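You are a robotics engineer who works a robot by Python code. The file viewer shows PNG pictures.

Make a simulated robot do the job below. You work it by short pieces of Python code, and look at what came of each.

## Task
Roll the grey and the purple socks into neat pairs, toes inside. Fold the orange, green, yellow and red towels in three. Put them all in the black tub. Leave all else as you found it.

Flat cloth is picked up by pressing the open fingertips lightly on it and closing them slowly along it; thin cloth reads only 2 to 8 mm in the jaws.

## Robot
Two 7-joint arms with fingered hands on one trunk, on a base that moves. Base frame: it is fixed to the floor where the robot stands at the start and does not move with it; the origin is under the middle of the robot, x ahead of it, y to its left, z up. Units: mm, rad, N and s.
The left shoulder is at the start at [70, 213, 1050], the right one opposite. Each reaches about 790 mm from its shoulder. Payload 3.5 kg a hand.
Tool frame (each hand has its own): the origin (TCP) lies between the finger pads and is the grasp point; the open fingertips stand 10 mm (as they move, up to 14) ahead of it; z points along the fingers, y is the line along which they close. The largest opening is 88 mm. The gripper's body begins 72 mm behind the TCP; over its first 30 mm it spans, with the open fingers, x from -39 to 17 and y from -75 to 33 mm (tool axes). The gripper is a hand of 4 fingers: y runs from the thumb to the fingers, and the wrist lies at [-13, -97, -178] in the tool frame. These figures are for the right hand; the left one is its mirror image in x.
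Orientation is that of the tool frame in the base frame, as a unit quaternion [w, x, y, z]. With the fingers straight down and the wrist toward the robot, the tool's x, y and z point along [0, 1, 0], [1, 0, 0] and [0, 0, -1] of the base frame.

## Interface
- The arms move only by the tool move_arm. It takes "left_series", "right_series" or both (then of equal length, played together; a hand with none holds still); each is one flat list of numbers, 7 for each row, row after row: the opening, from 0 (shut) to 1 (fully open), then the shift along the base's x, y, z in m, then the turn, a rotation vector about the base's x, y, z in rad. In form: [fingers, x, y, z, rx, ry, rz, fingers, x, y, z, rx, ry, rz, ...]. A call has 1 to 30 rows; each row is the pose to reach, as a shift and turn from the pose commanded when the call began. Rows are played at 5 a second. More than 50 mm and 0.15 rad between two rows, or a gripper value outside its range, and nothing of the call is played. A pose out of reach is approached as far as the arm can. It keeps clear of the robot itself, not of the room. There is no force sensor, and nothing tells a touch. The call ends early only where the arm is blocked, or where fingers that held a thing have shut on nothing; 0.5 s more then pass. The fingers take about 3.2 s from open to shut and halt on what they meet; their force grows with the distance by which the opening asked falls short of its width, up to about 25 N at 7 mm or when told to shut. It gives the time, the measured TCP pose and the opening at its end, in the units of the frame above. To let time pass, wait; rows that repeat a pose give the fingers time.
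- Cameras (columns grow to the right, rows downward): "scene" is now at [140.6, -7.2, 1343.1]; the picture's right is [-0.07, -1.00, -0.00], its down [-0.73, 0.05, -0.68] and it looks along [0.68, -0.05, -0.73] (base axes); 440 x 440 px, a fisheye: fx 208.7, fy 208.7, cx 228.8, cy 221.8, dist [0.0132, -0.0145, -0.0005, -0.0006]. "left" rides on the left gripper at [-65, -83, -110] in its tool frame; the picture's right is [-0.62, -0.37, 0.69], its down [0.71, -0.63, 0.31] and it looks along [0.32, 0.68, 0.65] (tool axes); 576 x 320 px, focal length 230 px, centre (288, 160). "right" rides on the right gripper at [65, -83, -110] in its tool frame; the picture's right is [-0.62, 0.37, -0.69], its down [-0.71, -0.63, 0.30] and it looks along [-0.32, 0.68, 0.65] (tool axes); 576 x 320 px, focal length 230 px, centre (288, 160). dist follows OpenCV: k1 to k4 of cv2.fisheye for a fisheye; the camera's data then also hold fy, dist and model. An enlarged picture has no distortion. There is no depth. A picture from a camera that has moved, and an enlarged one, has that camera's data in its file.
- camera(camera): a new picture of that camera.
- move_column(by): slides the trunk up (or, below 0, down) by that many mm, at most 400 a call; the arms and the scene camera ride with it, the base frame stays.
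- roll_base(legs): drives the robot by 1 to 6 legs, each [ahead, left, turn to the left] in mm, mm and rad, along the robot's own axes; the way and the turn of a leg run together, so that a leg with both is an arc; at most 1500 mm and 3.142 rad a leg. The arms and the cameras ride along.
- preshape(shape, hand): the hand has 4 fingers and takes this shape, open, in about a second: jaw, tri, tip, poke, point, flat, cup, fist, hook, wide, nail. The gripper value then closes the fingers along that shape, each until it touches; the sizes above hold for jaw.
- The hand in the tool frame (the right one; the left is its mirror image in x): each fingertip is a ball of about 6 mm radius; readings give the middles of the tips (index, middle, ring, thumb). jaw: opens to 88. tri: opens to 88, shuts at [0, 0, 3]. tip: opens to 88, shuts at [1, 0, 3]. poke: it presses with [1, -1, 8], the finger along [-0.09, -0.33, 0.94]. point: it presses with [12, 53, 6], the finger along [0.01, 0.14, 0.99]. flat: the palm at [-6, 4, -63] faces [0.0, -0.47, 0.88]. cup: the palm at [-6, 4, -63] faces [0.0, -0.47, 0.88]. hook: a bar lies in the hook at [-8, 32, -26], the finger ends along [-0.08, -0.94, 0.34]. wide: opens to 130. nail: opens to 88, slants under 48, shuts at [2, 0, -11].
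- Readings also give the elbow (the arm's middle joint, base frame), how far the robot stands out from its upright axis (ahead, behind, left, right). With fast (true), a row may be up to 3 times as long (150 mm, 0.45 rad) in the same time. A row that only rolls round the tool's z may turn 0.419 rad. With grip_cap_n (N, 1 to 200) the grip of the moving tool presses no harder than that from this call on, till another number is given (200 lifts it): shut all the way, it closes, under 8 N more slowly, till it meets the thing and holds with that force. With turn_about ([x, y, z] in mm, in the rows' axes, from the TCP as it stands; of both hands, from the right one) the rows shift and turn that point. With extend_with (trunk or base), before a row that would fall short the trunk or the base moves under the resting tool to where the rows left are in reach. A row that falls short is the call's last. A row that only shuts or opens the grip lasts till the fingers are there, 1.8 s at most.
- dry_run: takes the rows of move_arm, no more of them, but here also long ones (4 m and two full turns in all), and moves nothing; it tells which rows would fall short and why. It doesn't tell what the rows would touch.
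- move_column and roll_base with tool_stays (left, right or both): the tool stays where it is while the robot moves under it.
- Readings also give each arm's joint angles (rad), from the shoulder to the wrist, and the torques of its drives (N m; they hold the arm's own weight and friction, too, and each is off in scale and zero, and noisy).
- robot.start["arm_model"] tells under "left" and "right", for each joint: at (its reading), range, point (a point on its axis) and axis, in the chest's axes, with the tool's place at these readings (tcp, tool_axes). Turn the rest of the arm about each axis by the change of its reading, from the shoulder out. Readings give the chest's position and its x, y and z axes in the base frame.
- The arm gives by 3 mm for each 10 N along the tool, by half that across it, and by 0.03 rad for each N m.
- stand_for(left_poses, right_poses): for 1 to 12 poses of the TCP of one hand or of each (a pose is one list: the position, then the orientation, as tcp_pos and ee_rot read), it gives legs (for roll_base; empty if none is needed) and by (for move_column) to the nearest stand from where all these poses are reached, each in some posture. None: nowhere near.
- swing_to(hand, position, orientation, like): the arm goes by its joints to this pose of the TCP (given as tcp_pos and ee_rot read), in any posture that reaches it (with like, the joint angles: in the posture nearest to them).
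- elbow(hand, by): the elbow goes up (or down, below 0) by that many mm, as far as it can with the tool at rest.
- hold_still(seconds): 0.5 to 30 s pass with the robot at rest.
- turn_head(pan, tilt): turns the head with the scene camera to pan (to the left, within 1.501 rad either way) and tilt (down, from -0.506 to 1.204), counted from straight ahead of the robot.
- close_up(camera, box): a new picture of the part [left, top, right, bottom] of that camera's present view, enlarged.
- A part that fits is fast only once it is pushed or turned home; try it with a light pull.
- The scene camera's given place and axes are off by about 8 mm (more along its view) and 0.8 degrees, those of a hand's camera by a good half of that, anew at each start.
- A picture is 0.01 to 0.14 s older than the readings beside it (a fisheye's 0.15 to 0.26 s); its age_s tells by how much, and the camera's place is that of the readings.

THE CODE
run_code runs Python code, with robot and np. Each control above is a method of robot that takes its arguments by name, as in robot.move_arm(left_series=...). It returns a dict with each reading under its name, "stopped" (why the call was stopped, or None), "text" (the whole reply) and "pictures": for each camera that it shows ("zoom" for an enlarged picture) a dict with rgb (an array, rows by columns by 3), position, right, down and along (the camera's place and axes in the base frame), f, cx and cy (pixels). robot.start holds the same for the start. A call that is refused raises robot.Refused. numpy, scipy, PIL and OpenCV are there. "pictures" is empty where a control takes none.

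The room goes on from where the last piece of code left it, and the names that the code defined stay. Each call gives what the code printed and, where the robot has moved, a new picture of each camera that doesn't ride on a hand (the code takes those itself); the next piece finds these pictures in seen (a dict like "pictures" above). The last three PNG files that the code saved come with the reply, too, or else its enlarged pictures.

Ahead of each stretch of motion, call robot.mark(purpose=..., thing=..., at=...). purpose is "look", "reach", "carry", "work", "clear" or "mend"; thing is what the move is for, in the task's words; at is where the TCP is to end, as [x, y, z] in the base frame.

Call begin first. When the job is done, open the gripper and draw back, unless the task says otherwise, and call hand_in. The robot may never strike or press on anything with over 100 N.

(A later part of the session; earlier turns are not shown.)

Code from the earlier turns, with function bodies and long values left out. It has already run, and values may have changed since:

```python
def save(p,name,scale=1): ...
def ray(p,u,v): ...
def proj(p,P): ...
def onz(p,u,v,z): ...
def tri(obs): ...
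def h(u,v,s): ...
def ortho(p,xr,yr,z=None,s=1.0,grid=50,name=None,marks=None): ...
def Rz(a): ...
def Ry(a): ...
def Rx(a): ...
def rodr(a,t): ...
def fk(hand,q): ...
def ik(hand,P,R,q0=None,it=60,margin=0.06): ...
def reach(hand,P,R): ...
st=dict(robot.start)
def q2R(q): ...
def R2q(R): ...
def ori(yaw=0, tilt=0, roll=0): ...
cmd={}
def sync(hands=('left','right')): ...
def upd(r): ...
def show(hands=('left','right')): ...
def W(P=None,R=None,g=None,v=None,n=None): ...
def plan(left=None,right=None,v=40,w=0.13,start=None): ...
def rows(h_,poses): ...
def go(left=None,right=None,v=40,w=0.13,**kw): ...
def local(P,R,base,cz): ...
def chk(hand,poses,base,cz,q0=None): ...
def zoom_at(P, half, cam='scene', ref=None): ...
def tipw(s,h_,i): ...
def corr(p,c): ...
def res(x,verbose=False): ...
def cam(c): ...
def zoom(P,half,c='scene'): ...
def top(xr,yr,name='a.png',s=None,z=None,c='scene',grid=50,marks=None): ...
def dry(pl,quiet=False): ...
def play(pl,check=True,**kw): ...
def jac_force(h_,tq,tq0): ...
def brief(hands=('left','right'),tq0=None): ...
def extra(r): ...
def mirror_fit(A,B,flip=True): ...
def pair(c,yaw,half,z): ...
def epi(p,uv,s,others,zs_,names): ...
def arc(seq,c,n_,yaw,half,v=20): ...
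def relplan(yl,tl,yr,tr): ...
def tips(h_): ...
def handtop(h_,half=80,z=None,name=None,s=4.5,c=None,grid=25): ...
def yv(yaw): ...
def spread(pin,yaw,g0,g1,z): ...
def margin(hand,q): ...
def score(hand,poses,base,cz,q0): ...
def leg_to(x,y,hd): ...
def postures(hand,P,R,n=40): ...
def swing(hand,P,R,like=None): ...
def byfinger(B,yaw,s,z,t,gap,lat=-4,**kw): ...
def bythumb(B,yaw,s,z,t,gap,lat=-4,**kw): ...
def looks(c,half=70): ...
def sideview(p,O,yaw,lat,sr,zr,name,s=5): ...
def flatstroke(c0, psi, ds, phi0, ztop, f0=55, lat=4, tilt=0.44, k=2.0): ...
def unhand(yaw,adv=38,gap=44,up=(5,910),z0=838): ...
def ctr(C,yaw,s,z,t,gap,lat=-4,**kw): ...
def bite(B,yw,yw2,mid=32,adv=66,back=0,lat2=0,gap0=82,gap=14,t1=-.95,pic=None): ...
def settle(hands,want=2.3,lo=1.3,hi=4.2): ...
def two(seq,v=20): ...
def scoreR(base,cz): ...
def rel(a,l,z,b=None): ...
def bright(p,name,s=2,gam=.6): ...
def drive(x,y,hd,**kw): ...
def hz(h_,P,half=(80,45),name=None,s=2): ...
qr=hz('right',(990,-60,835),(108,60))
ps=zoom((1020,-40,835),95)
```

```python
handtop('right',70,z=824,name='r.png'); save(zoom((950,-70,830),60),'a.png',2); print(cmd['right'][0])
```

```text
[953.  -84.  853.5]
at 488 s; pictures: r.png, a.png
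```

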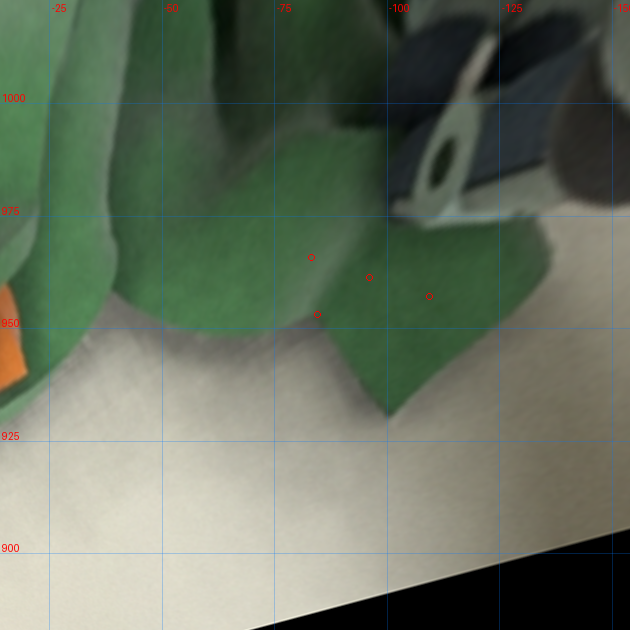

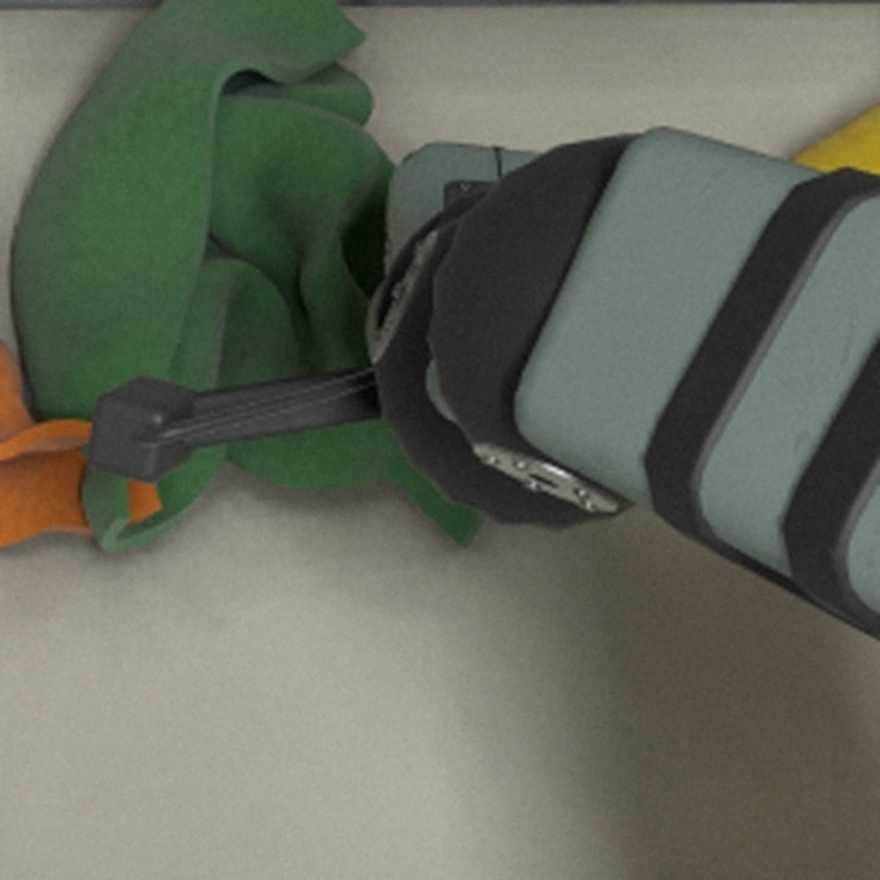

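```python
robot.mark(purpose='mend',thing='green towel (corner)',at=[952,-102,831])
go(right=[W((951,-100,856),ori(-.12,.05),.4,n=7),W((951,-101,831),ori(-.12,.0),v=8)],grip_cap_n=12); brief(['right']); settle(['right'],want=3,lo=2,hi=5)
save(cam('right'),'r1.png',1.5); handtop('right',60,z=824,name='r.png')
```

```text
right cmd z 831.0 err [ 3.7 -1.7  3.5] w 34.8 tips z [2.4 3.7 0.1 1.5] y [ 23.6  22.4  24.  -24.2]
at 491 s; pictures: scene, r1.png, r.png
```

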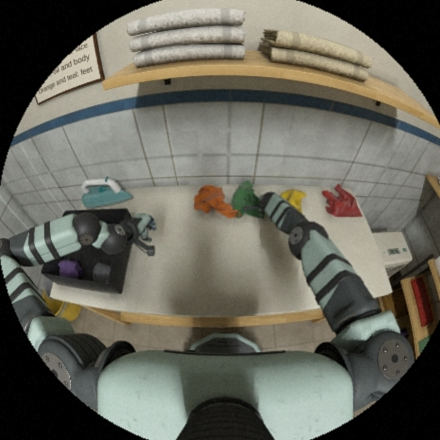

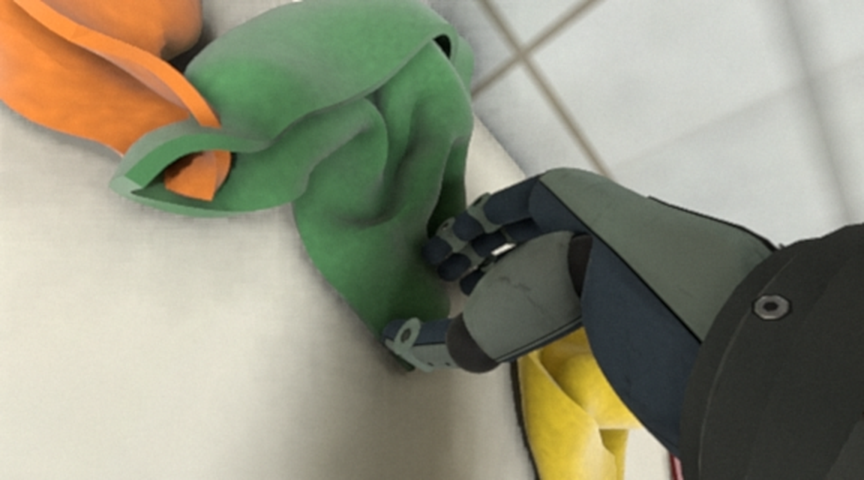

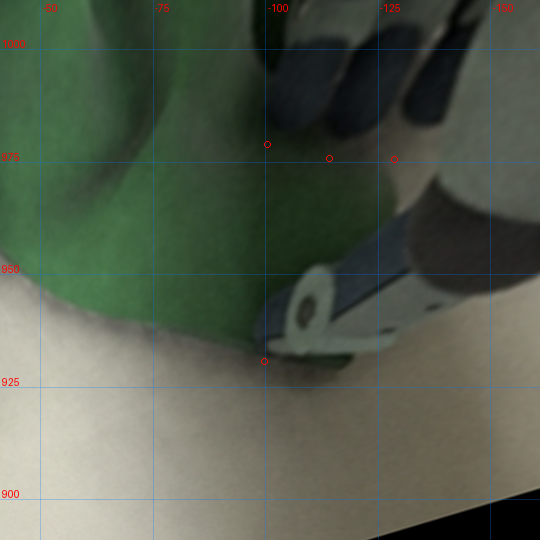

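```python
go(right=[W(g=0,n=7)],grip_cap_n=14); brief(['right']); save(cam('right'),'r1.png',1.5)
go(right=[W(cmd['right'][0]+[-10,-2,26],ori(-.12,.1),v=10)]); brief(['right'])
save(cam('right'),'r2.png',1.5); hz('right',cmd['right'][0]-[0,0,5],(72,40),'r.png')
```

```text
right cmd z 831.0 err [ 5.1 -1.4  3.6] w 8.2 tips z [ 3.4  3.2  1.1 -0.4] y [10.1  9.   6.  -3.5] 
right cmd z 857.0 err [ 1.6 -1.8 -0.5] w 6.3 tips z [ 2.6  3.1  1.2 -0.4] y [ 9.8  7.6  4.2 -3. ]
at 494 s; pictures: scene, r1.png, r2.png, r.png
```

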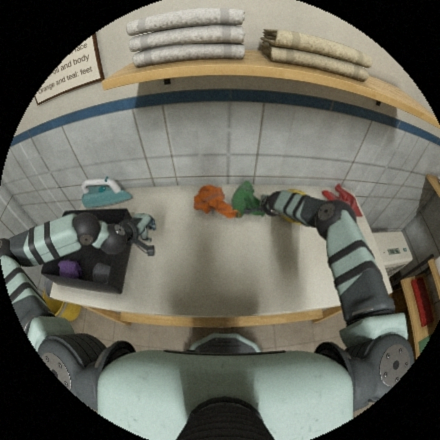

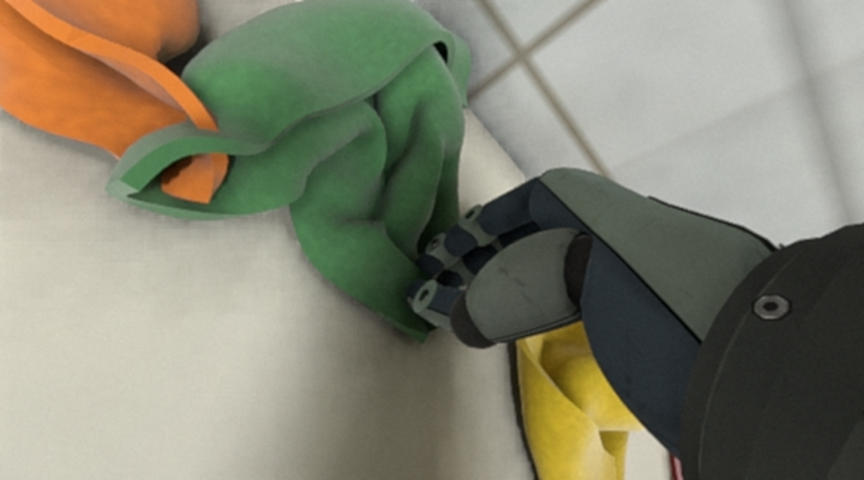

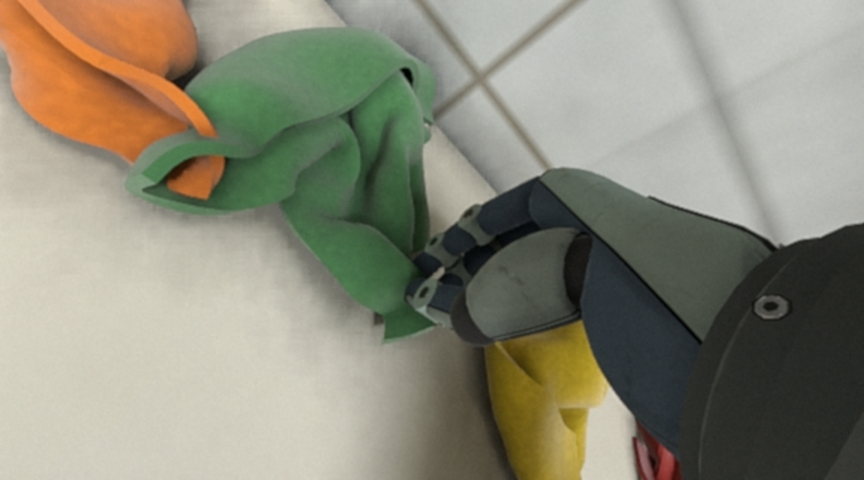

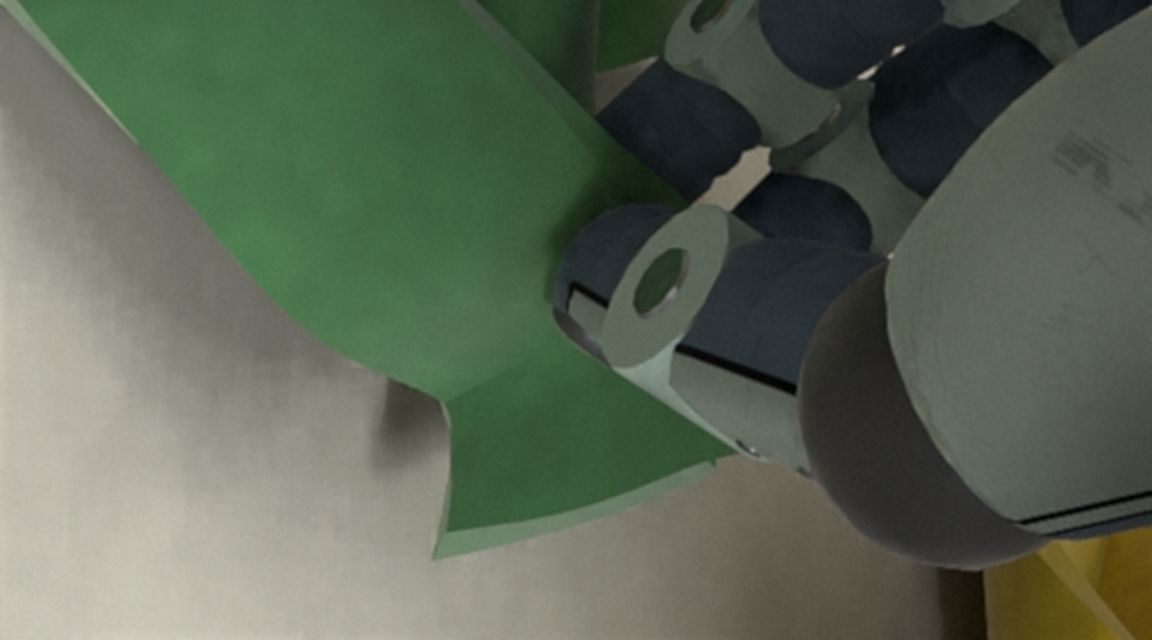

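```python
robot.mark(purpose='work',thing='green towel (spread out)',at=[700,-140,1000])
go(right=[W((870,-125,900),ori(0,.15),v=20),W((760,-150,960),ori(.1,.15),v=20)]); brief(['right'])
save(zoom((880,-40,860),190),'a.png',2); save(cam('right'),'r.png',1.5)
```

```text
right cmd z 960.0 err [ 0.9 -2.7  0.3] w 3.8 tips z [4.9 3.1 0.5 0.8] y [ 9.8  7.6  2.1 -2.5]
at 497 s; pictures: scene, a.png, r.png
```

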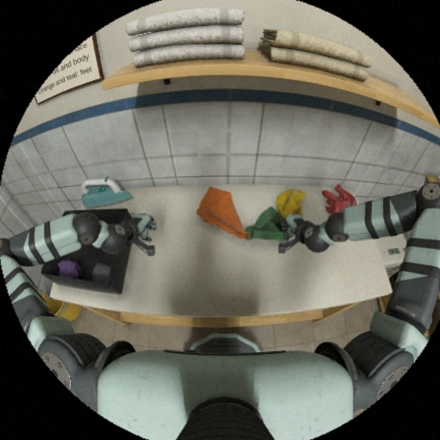

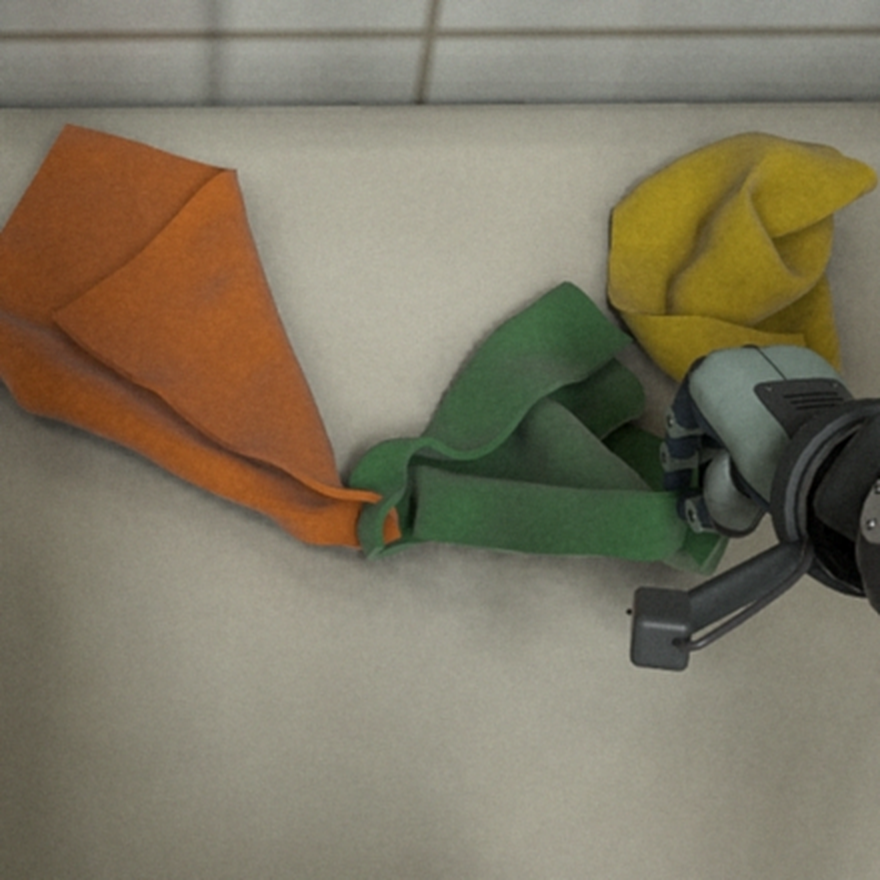

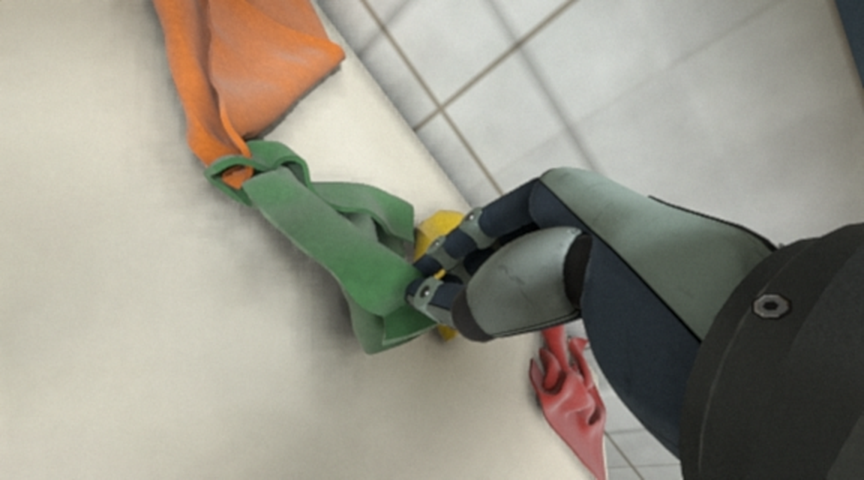

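```python
top((740,1150),(-220,230),'t.png',grid=25,z=823); ps=zoom((850,-30,835),45); save(ps,'a.png',2); qr=hz('right',(850,-30,835),(54,30))
```

```text
at 497 s; pictures: t.png, a.png, r.png
```

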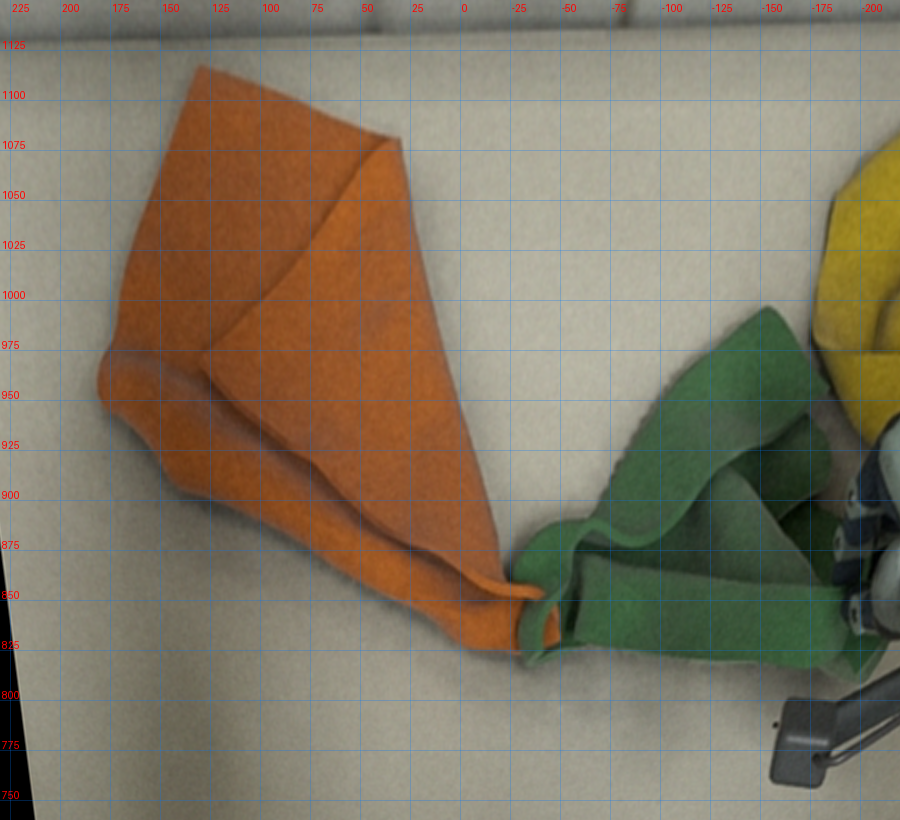

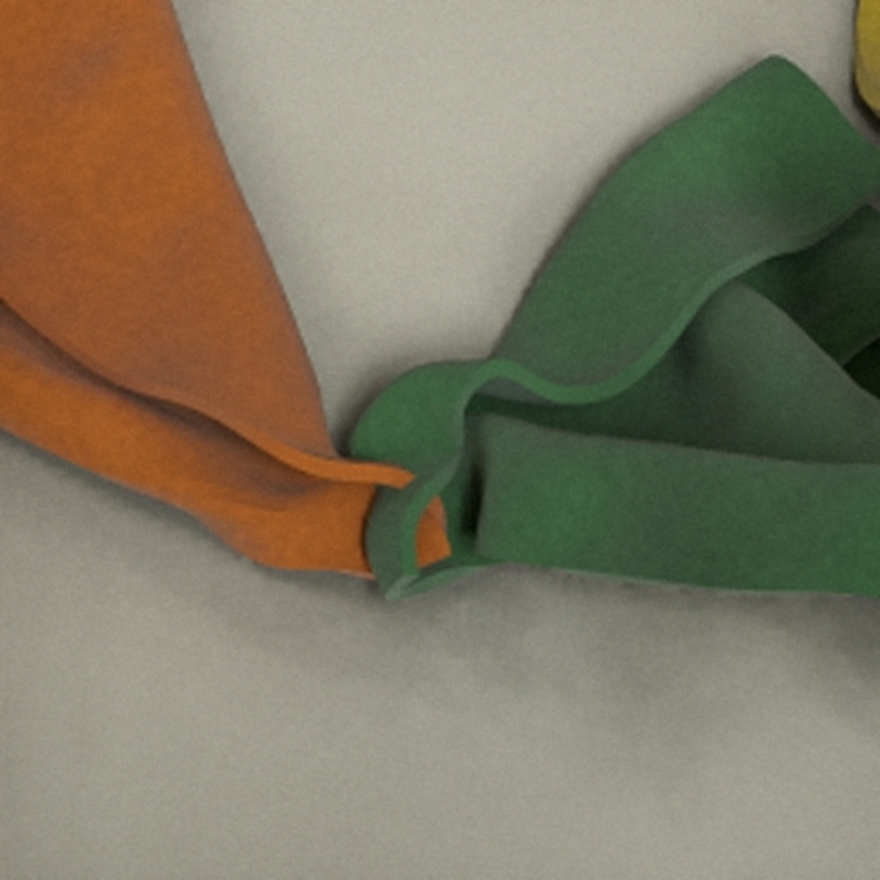

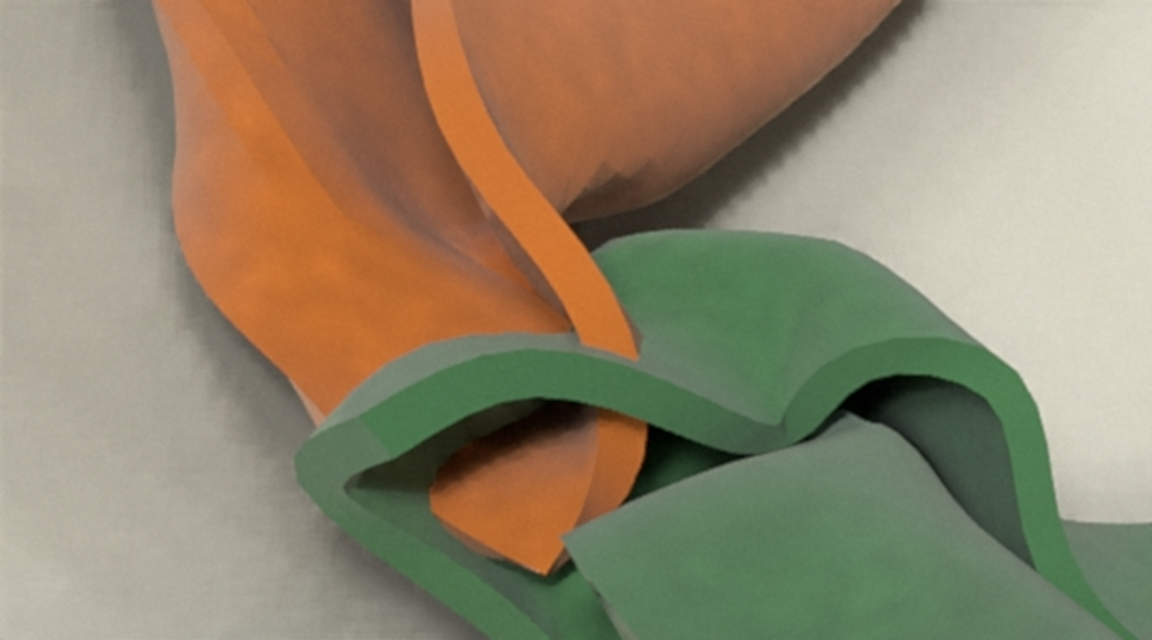

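```python
robot.mark(purpose='work',thing='orange and green towels (part them)',at=[866,22,833])
go(left=[W((850,50,900),ori(-.5,.1),.1,v=35),W((866,20,855),ori(-.6,.05),.1,v=20),W((866,20,834),v=8)]); brief(['left']); settle(['left'],want=4,lo=3,hi=5.5)
go(right=[W((752,-195,955),v=10)],grip_cap_n=20); brief()
save(zoom((830,-70,860),110),'a.png',2); save(cam('right'),'r.png',1.5)
```

```text
left cmd z 834.0 err [ 1.1 -3.5  3.2] w 10.3 tips z [2.8 3.4 0.3 2.8] y [ 10.5  11.5  11.2 -11. ] 
left cmd z 834.0 err [ 1.2 -4.   3.6] w 7.6 tips z [4.4 3.3 0.3 3.3] y [  9.7  10.   11.2 -11.7] 
right cmd z 955.0 err [ 0.3 -2.5 -0.2] w 0.4 tips z [ 4.1 -0.2  1.2 -0.1] y [ 8.7  4.1  0.7 -0.4]
at 503 s; pictures: scene, a.png, r.png
```

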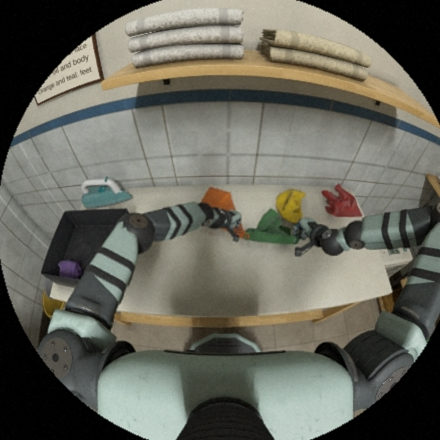

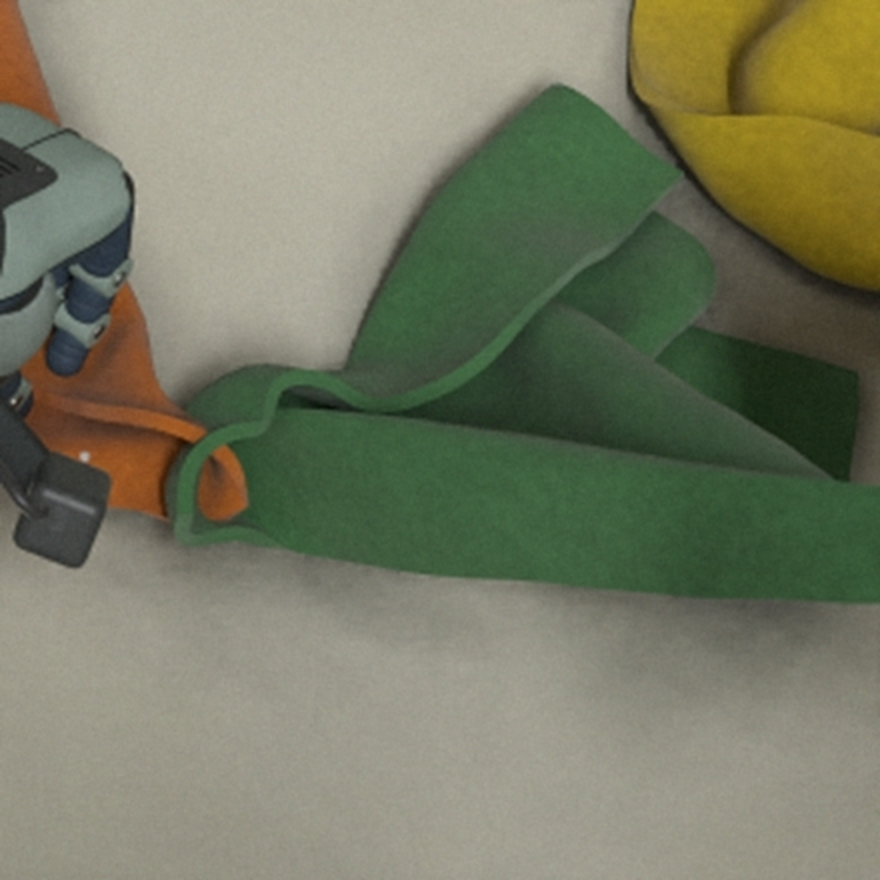

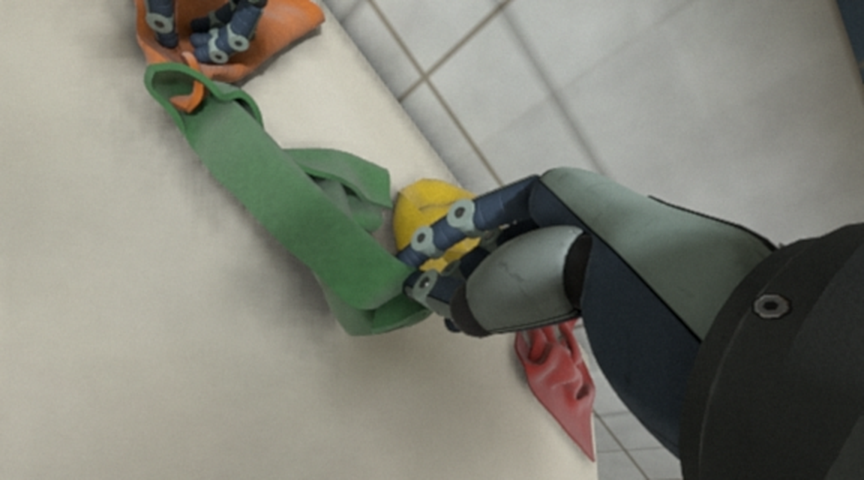

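```python
go(right=[W((746,-222,955),v=7)],grip_cap_n=14); brief()
save(zoom((830,-70,860),110),'a.png',2); save(cam('right'),'r.png',1.5); hz('left',(835,-35,835),(72,40))
```

```text
left cmd z 834.0 err [-0.4 -7.6  4.5] w 7.6 tips z [4.1 4.4 0.3 3.3] y [10.9 10.7 11.2 -9.8] 
right cmd z 955.0 err [ 0.7 -1.9 -1.2] w 0.0 tips z [5.2 2.  1.1 0.3] y [11.8  3.4  0.   0.4]
at 504 s; pictures: scene, a.png, r.png, l.png
```

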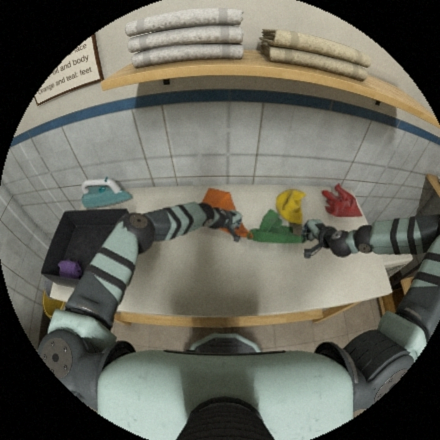

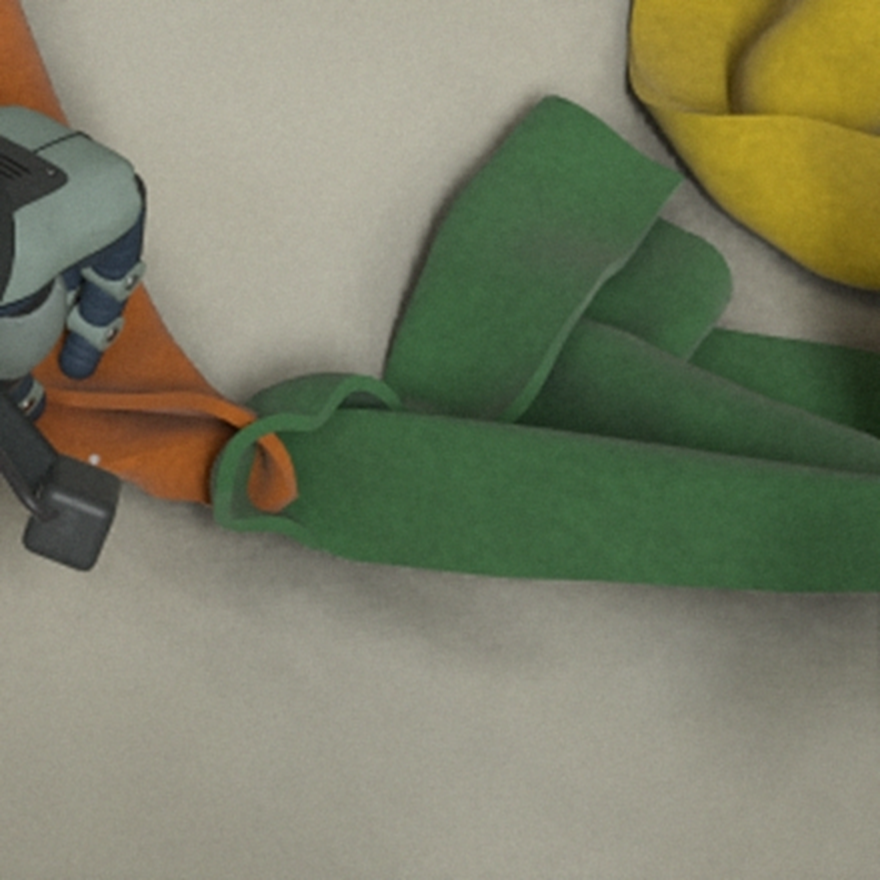

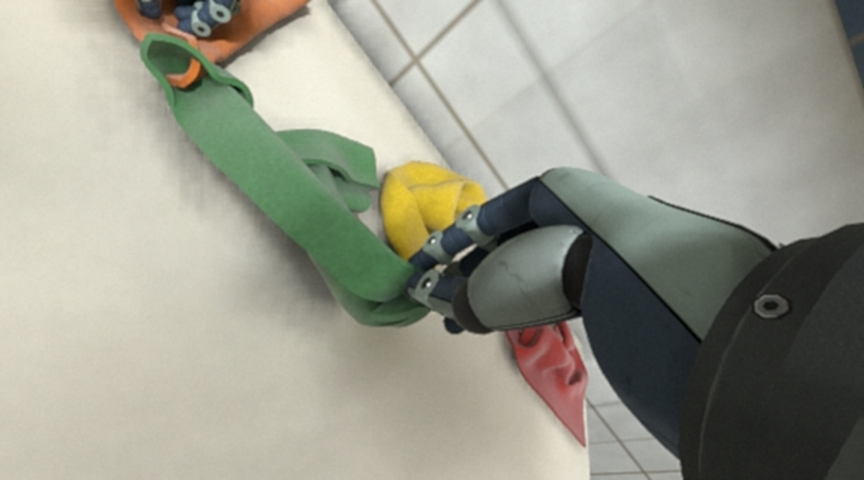

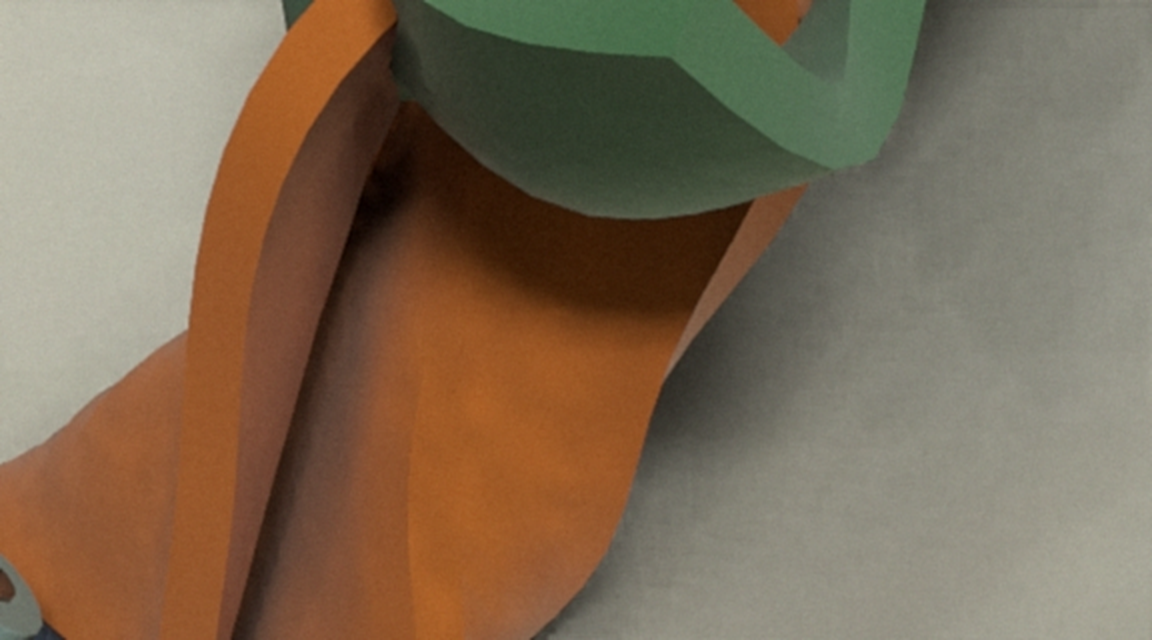

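```python
go(right=[W((748,-262,925),v=7)]); brief()
save(zoom((830,-90,860),130),'a.png',2); save(cam('right'),'r.png',1.5); save(cam('left'),'l.png',1.5)
```

```text
left cmd z 834.0 err [-0.7 -8.   4.3] w 8.2 tips z [4.1 3.7 0.3 3.4] y [ 10.6  10.2  11.2 -12.1] 
right cmd z 925.0 err [ 0.3 -1.2 -0.5] w 0.0 tips z [5.5 2.  1.1 0.5] y [13.2  3.4  0.  -0.2]
at 507 s; pictures: scene, a.png, r.png, l.png
```

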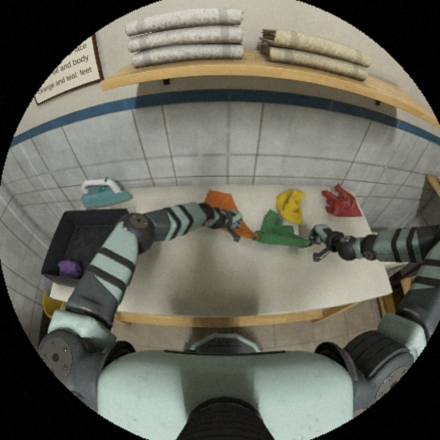

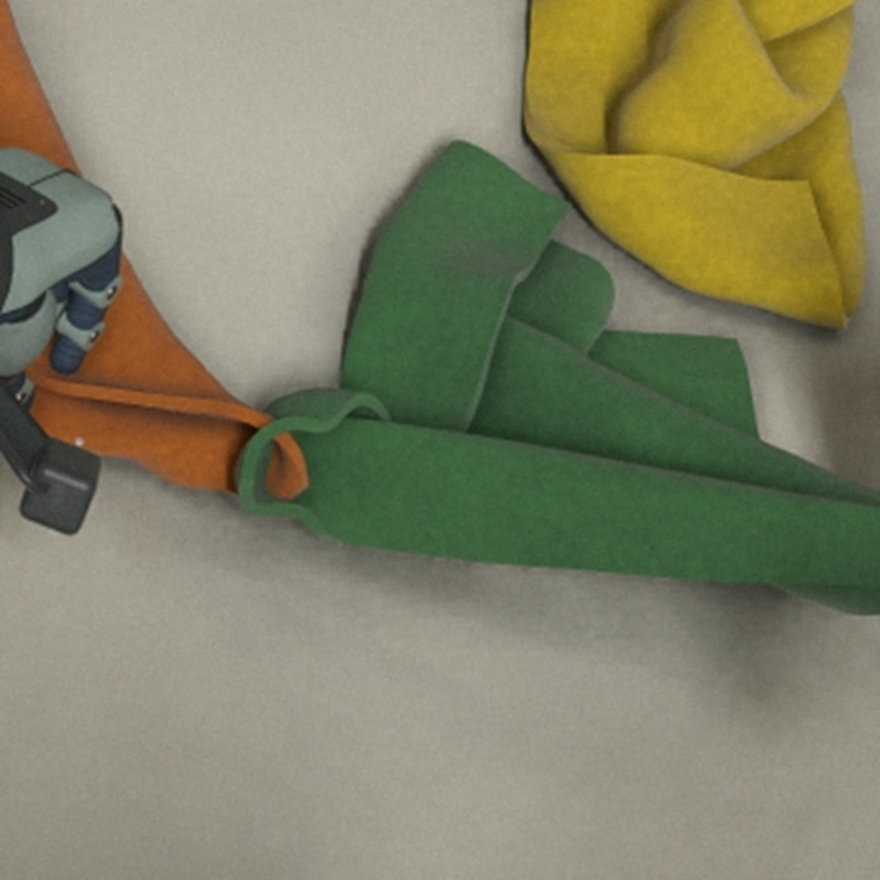

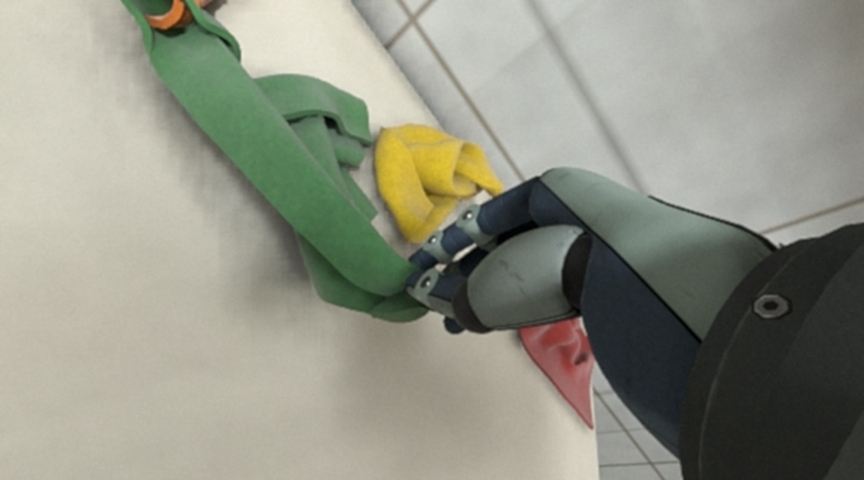

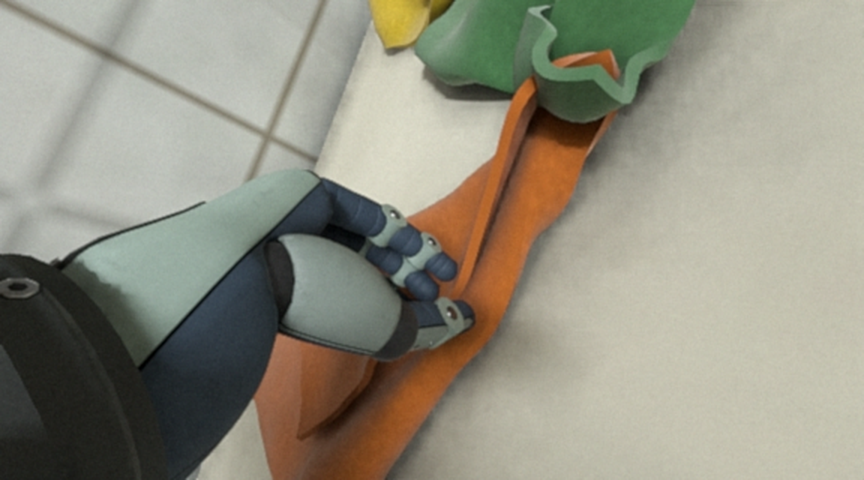

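```python
tq0={h_:st[h_+'_joint torques'] for h_ in ('left','right')}
go(left=[W((866,16,858),ori(-.6,.05),.1,v=12),W((850,-14,858),ori(-.35,.05),.5,n=7)],right=[W((750,-250,925))],grip_cap_n=14); brief()
save(zoom((830,-50,850),90),'a.png',2); save(cam('left'),'l.png',1.5); handtop('left',70,z=826,name='t.png')
```

```text
left cmd z 858.0 err [ 0.9 -1.6  0.3] w 40.6 tips z [ 4.6  3.5 -0.1  3.3] y [ 27.9  27.   28.1 -28.1] 
right cmd z 925.0 err [ 0.9 -1.3 -0.1] w 0.0 tips z [5.1 2.  1.1 1.3] y [11.2  3.4  0.   0.2]
at 510 s; pictures: scene, a.png, l.png, t.png
```

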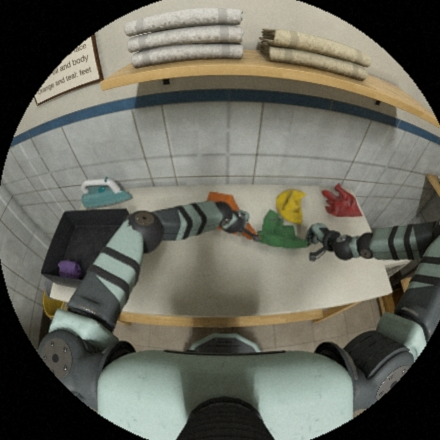

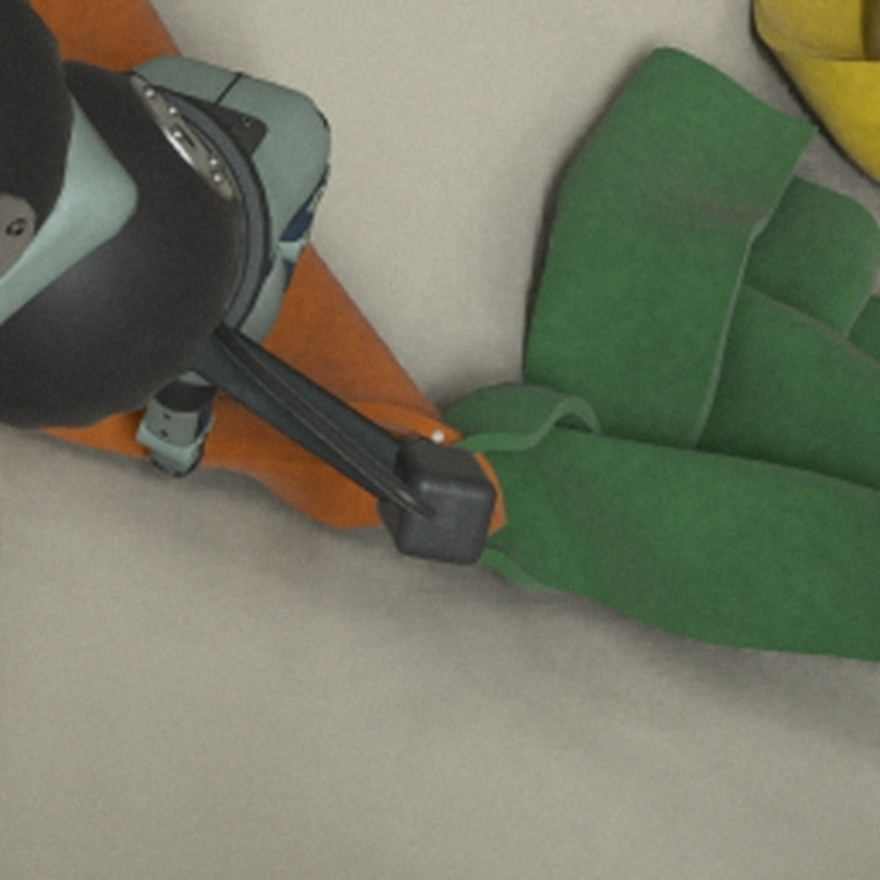

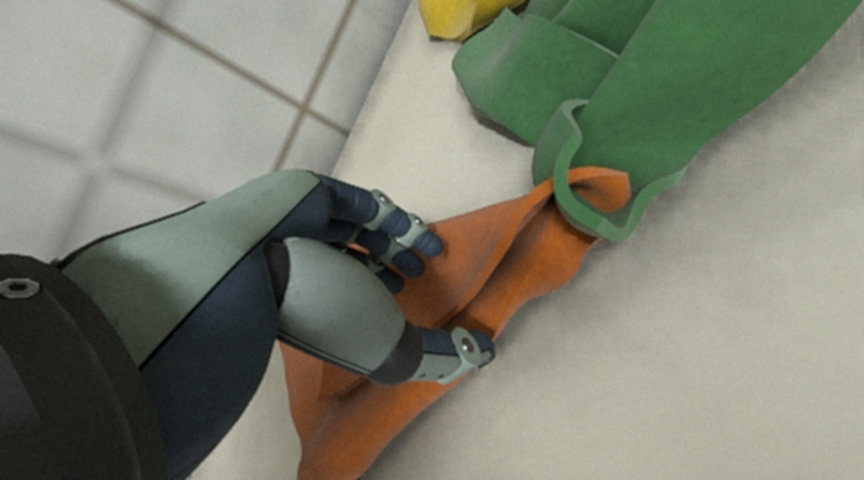

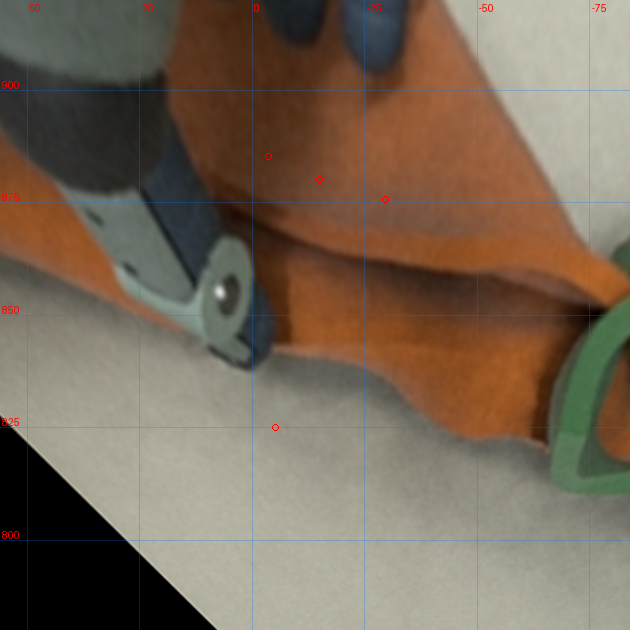

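```python
go(left=[W((858,-32,850),ori(-.35,.03),.68,n=4),W((858,-32,832),v=9),W((858,-32,831),g=0,n=11)],grip_cap_n=16); brief()
go(left=[W((862,-20,850),v=8)],right=[W((750,-258,915),v=8)]); brief()
save(zoom((830,-70,850),110),'a.png',2); save(cam('left'),'l.png',1.5); save(cam('right'),'r.png',1.5)
```

```text
left cmd z 831.0 err [ 3.3 -2.6  4.5] w 13.2 tips z [ 3.2  1.7  0.2 -0.6] y [13.  12.1  9.  -4.2] 
right cmd z 925.0 err [ 0.5 -1.6  0. ] w 0.0 tips z [5.1 2.  1.1 1.3] y [11.2  3.4  0.   0.2] 
left cmd z 850.0 err [ 1.1 -2.1  0. ] w 10.3 tips z [3.4 0.8 0.6 0.2] y [11.2 10.9  6.5 -4.8] 
right cmd z 915.0 err [ 0.7 -1.6 -0.5] w 0.0 tips z [5.1 2.  1.1 1.3] y [11.2  3.4  0.   0.2]
at 517 s; pictures: scene, a.png, l.png, r.png
```

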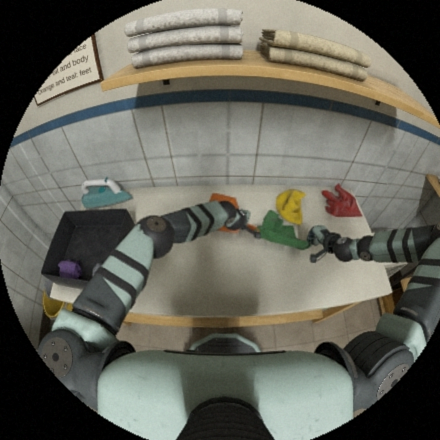

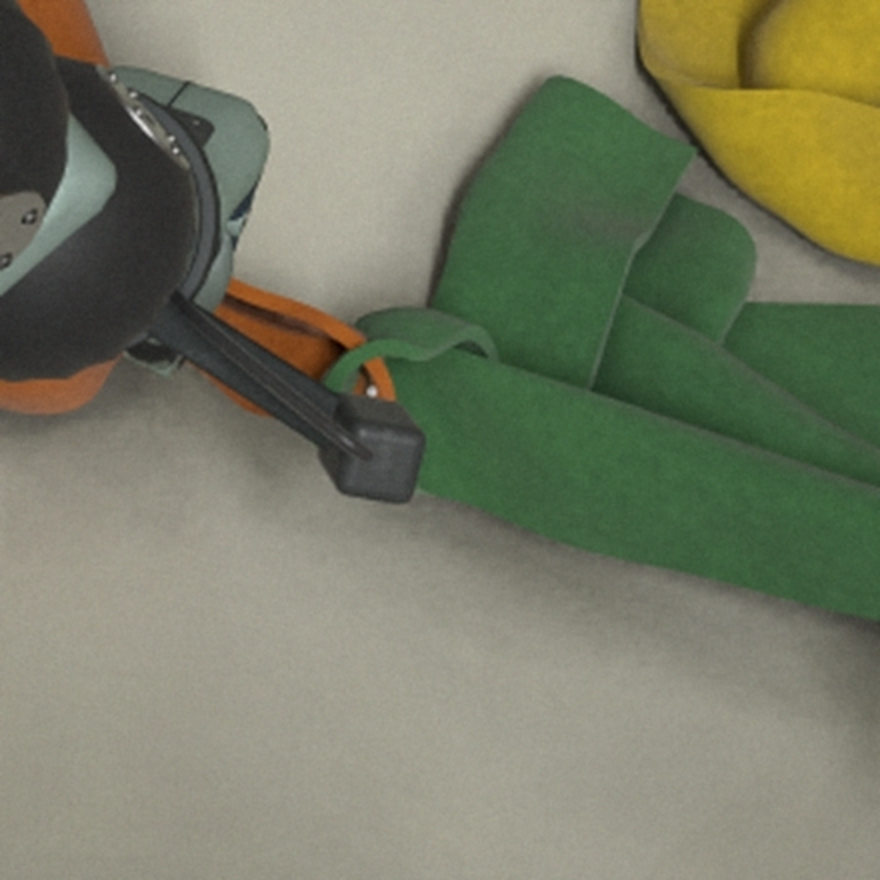

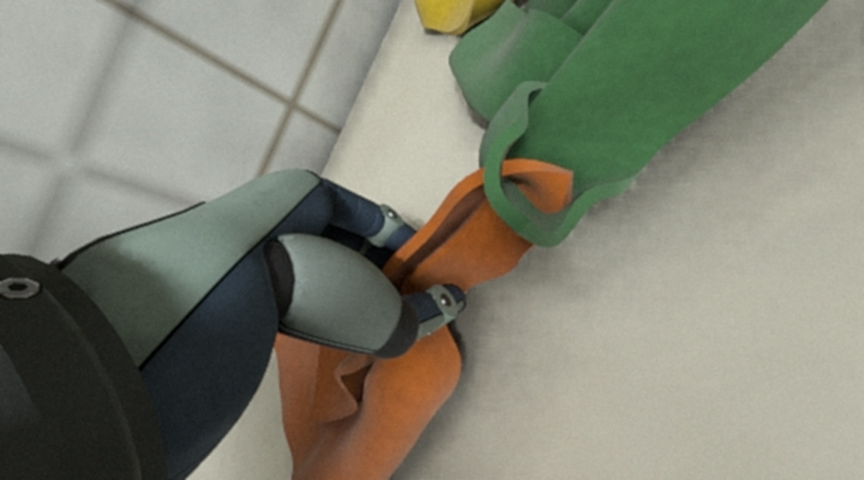

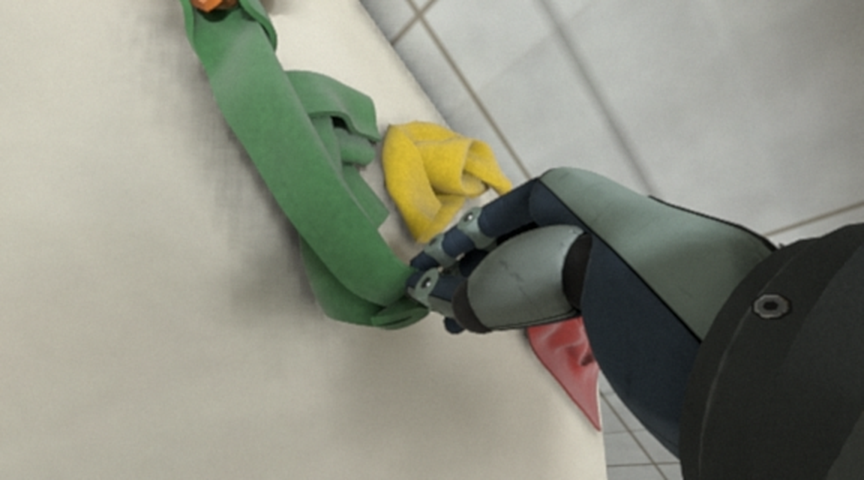

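```python
tq0={h_:list(st[h_+'_joint torques']) for h_ in ('left','right')}
go(left=[W((874,10,852),v=6)]); brief(tq0=tq0)
save(zoom((830,-70,850),110),'a.png',2); save(cam('left'),'l.png',1.5); save(cam('right'),'r.png',1.5)
```

```text
left cmd z 852.0 err [-1.7 -5.9  0.7] w 9.4 tips z [ 3.   3.1  0.6 -0.3] y [11.6 10.4  6.5 -5. ] ('F', array([-0.9, -7.4, -1.1]))
right cmd z 915.0 err [1.9 1.1 0.2] w 0.0 tips z [5.7 1.8 1.1 0.7] y [13.1  2.   0.   0.2] ('F', array([0. , 5. , 2.9]))
at 518 s; pictures: scene, a.png, l.png, r.png
```

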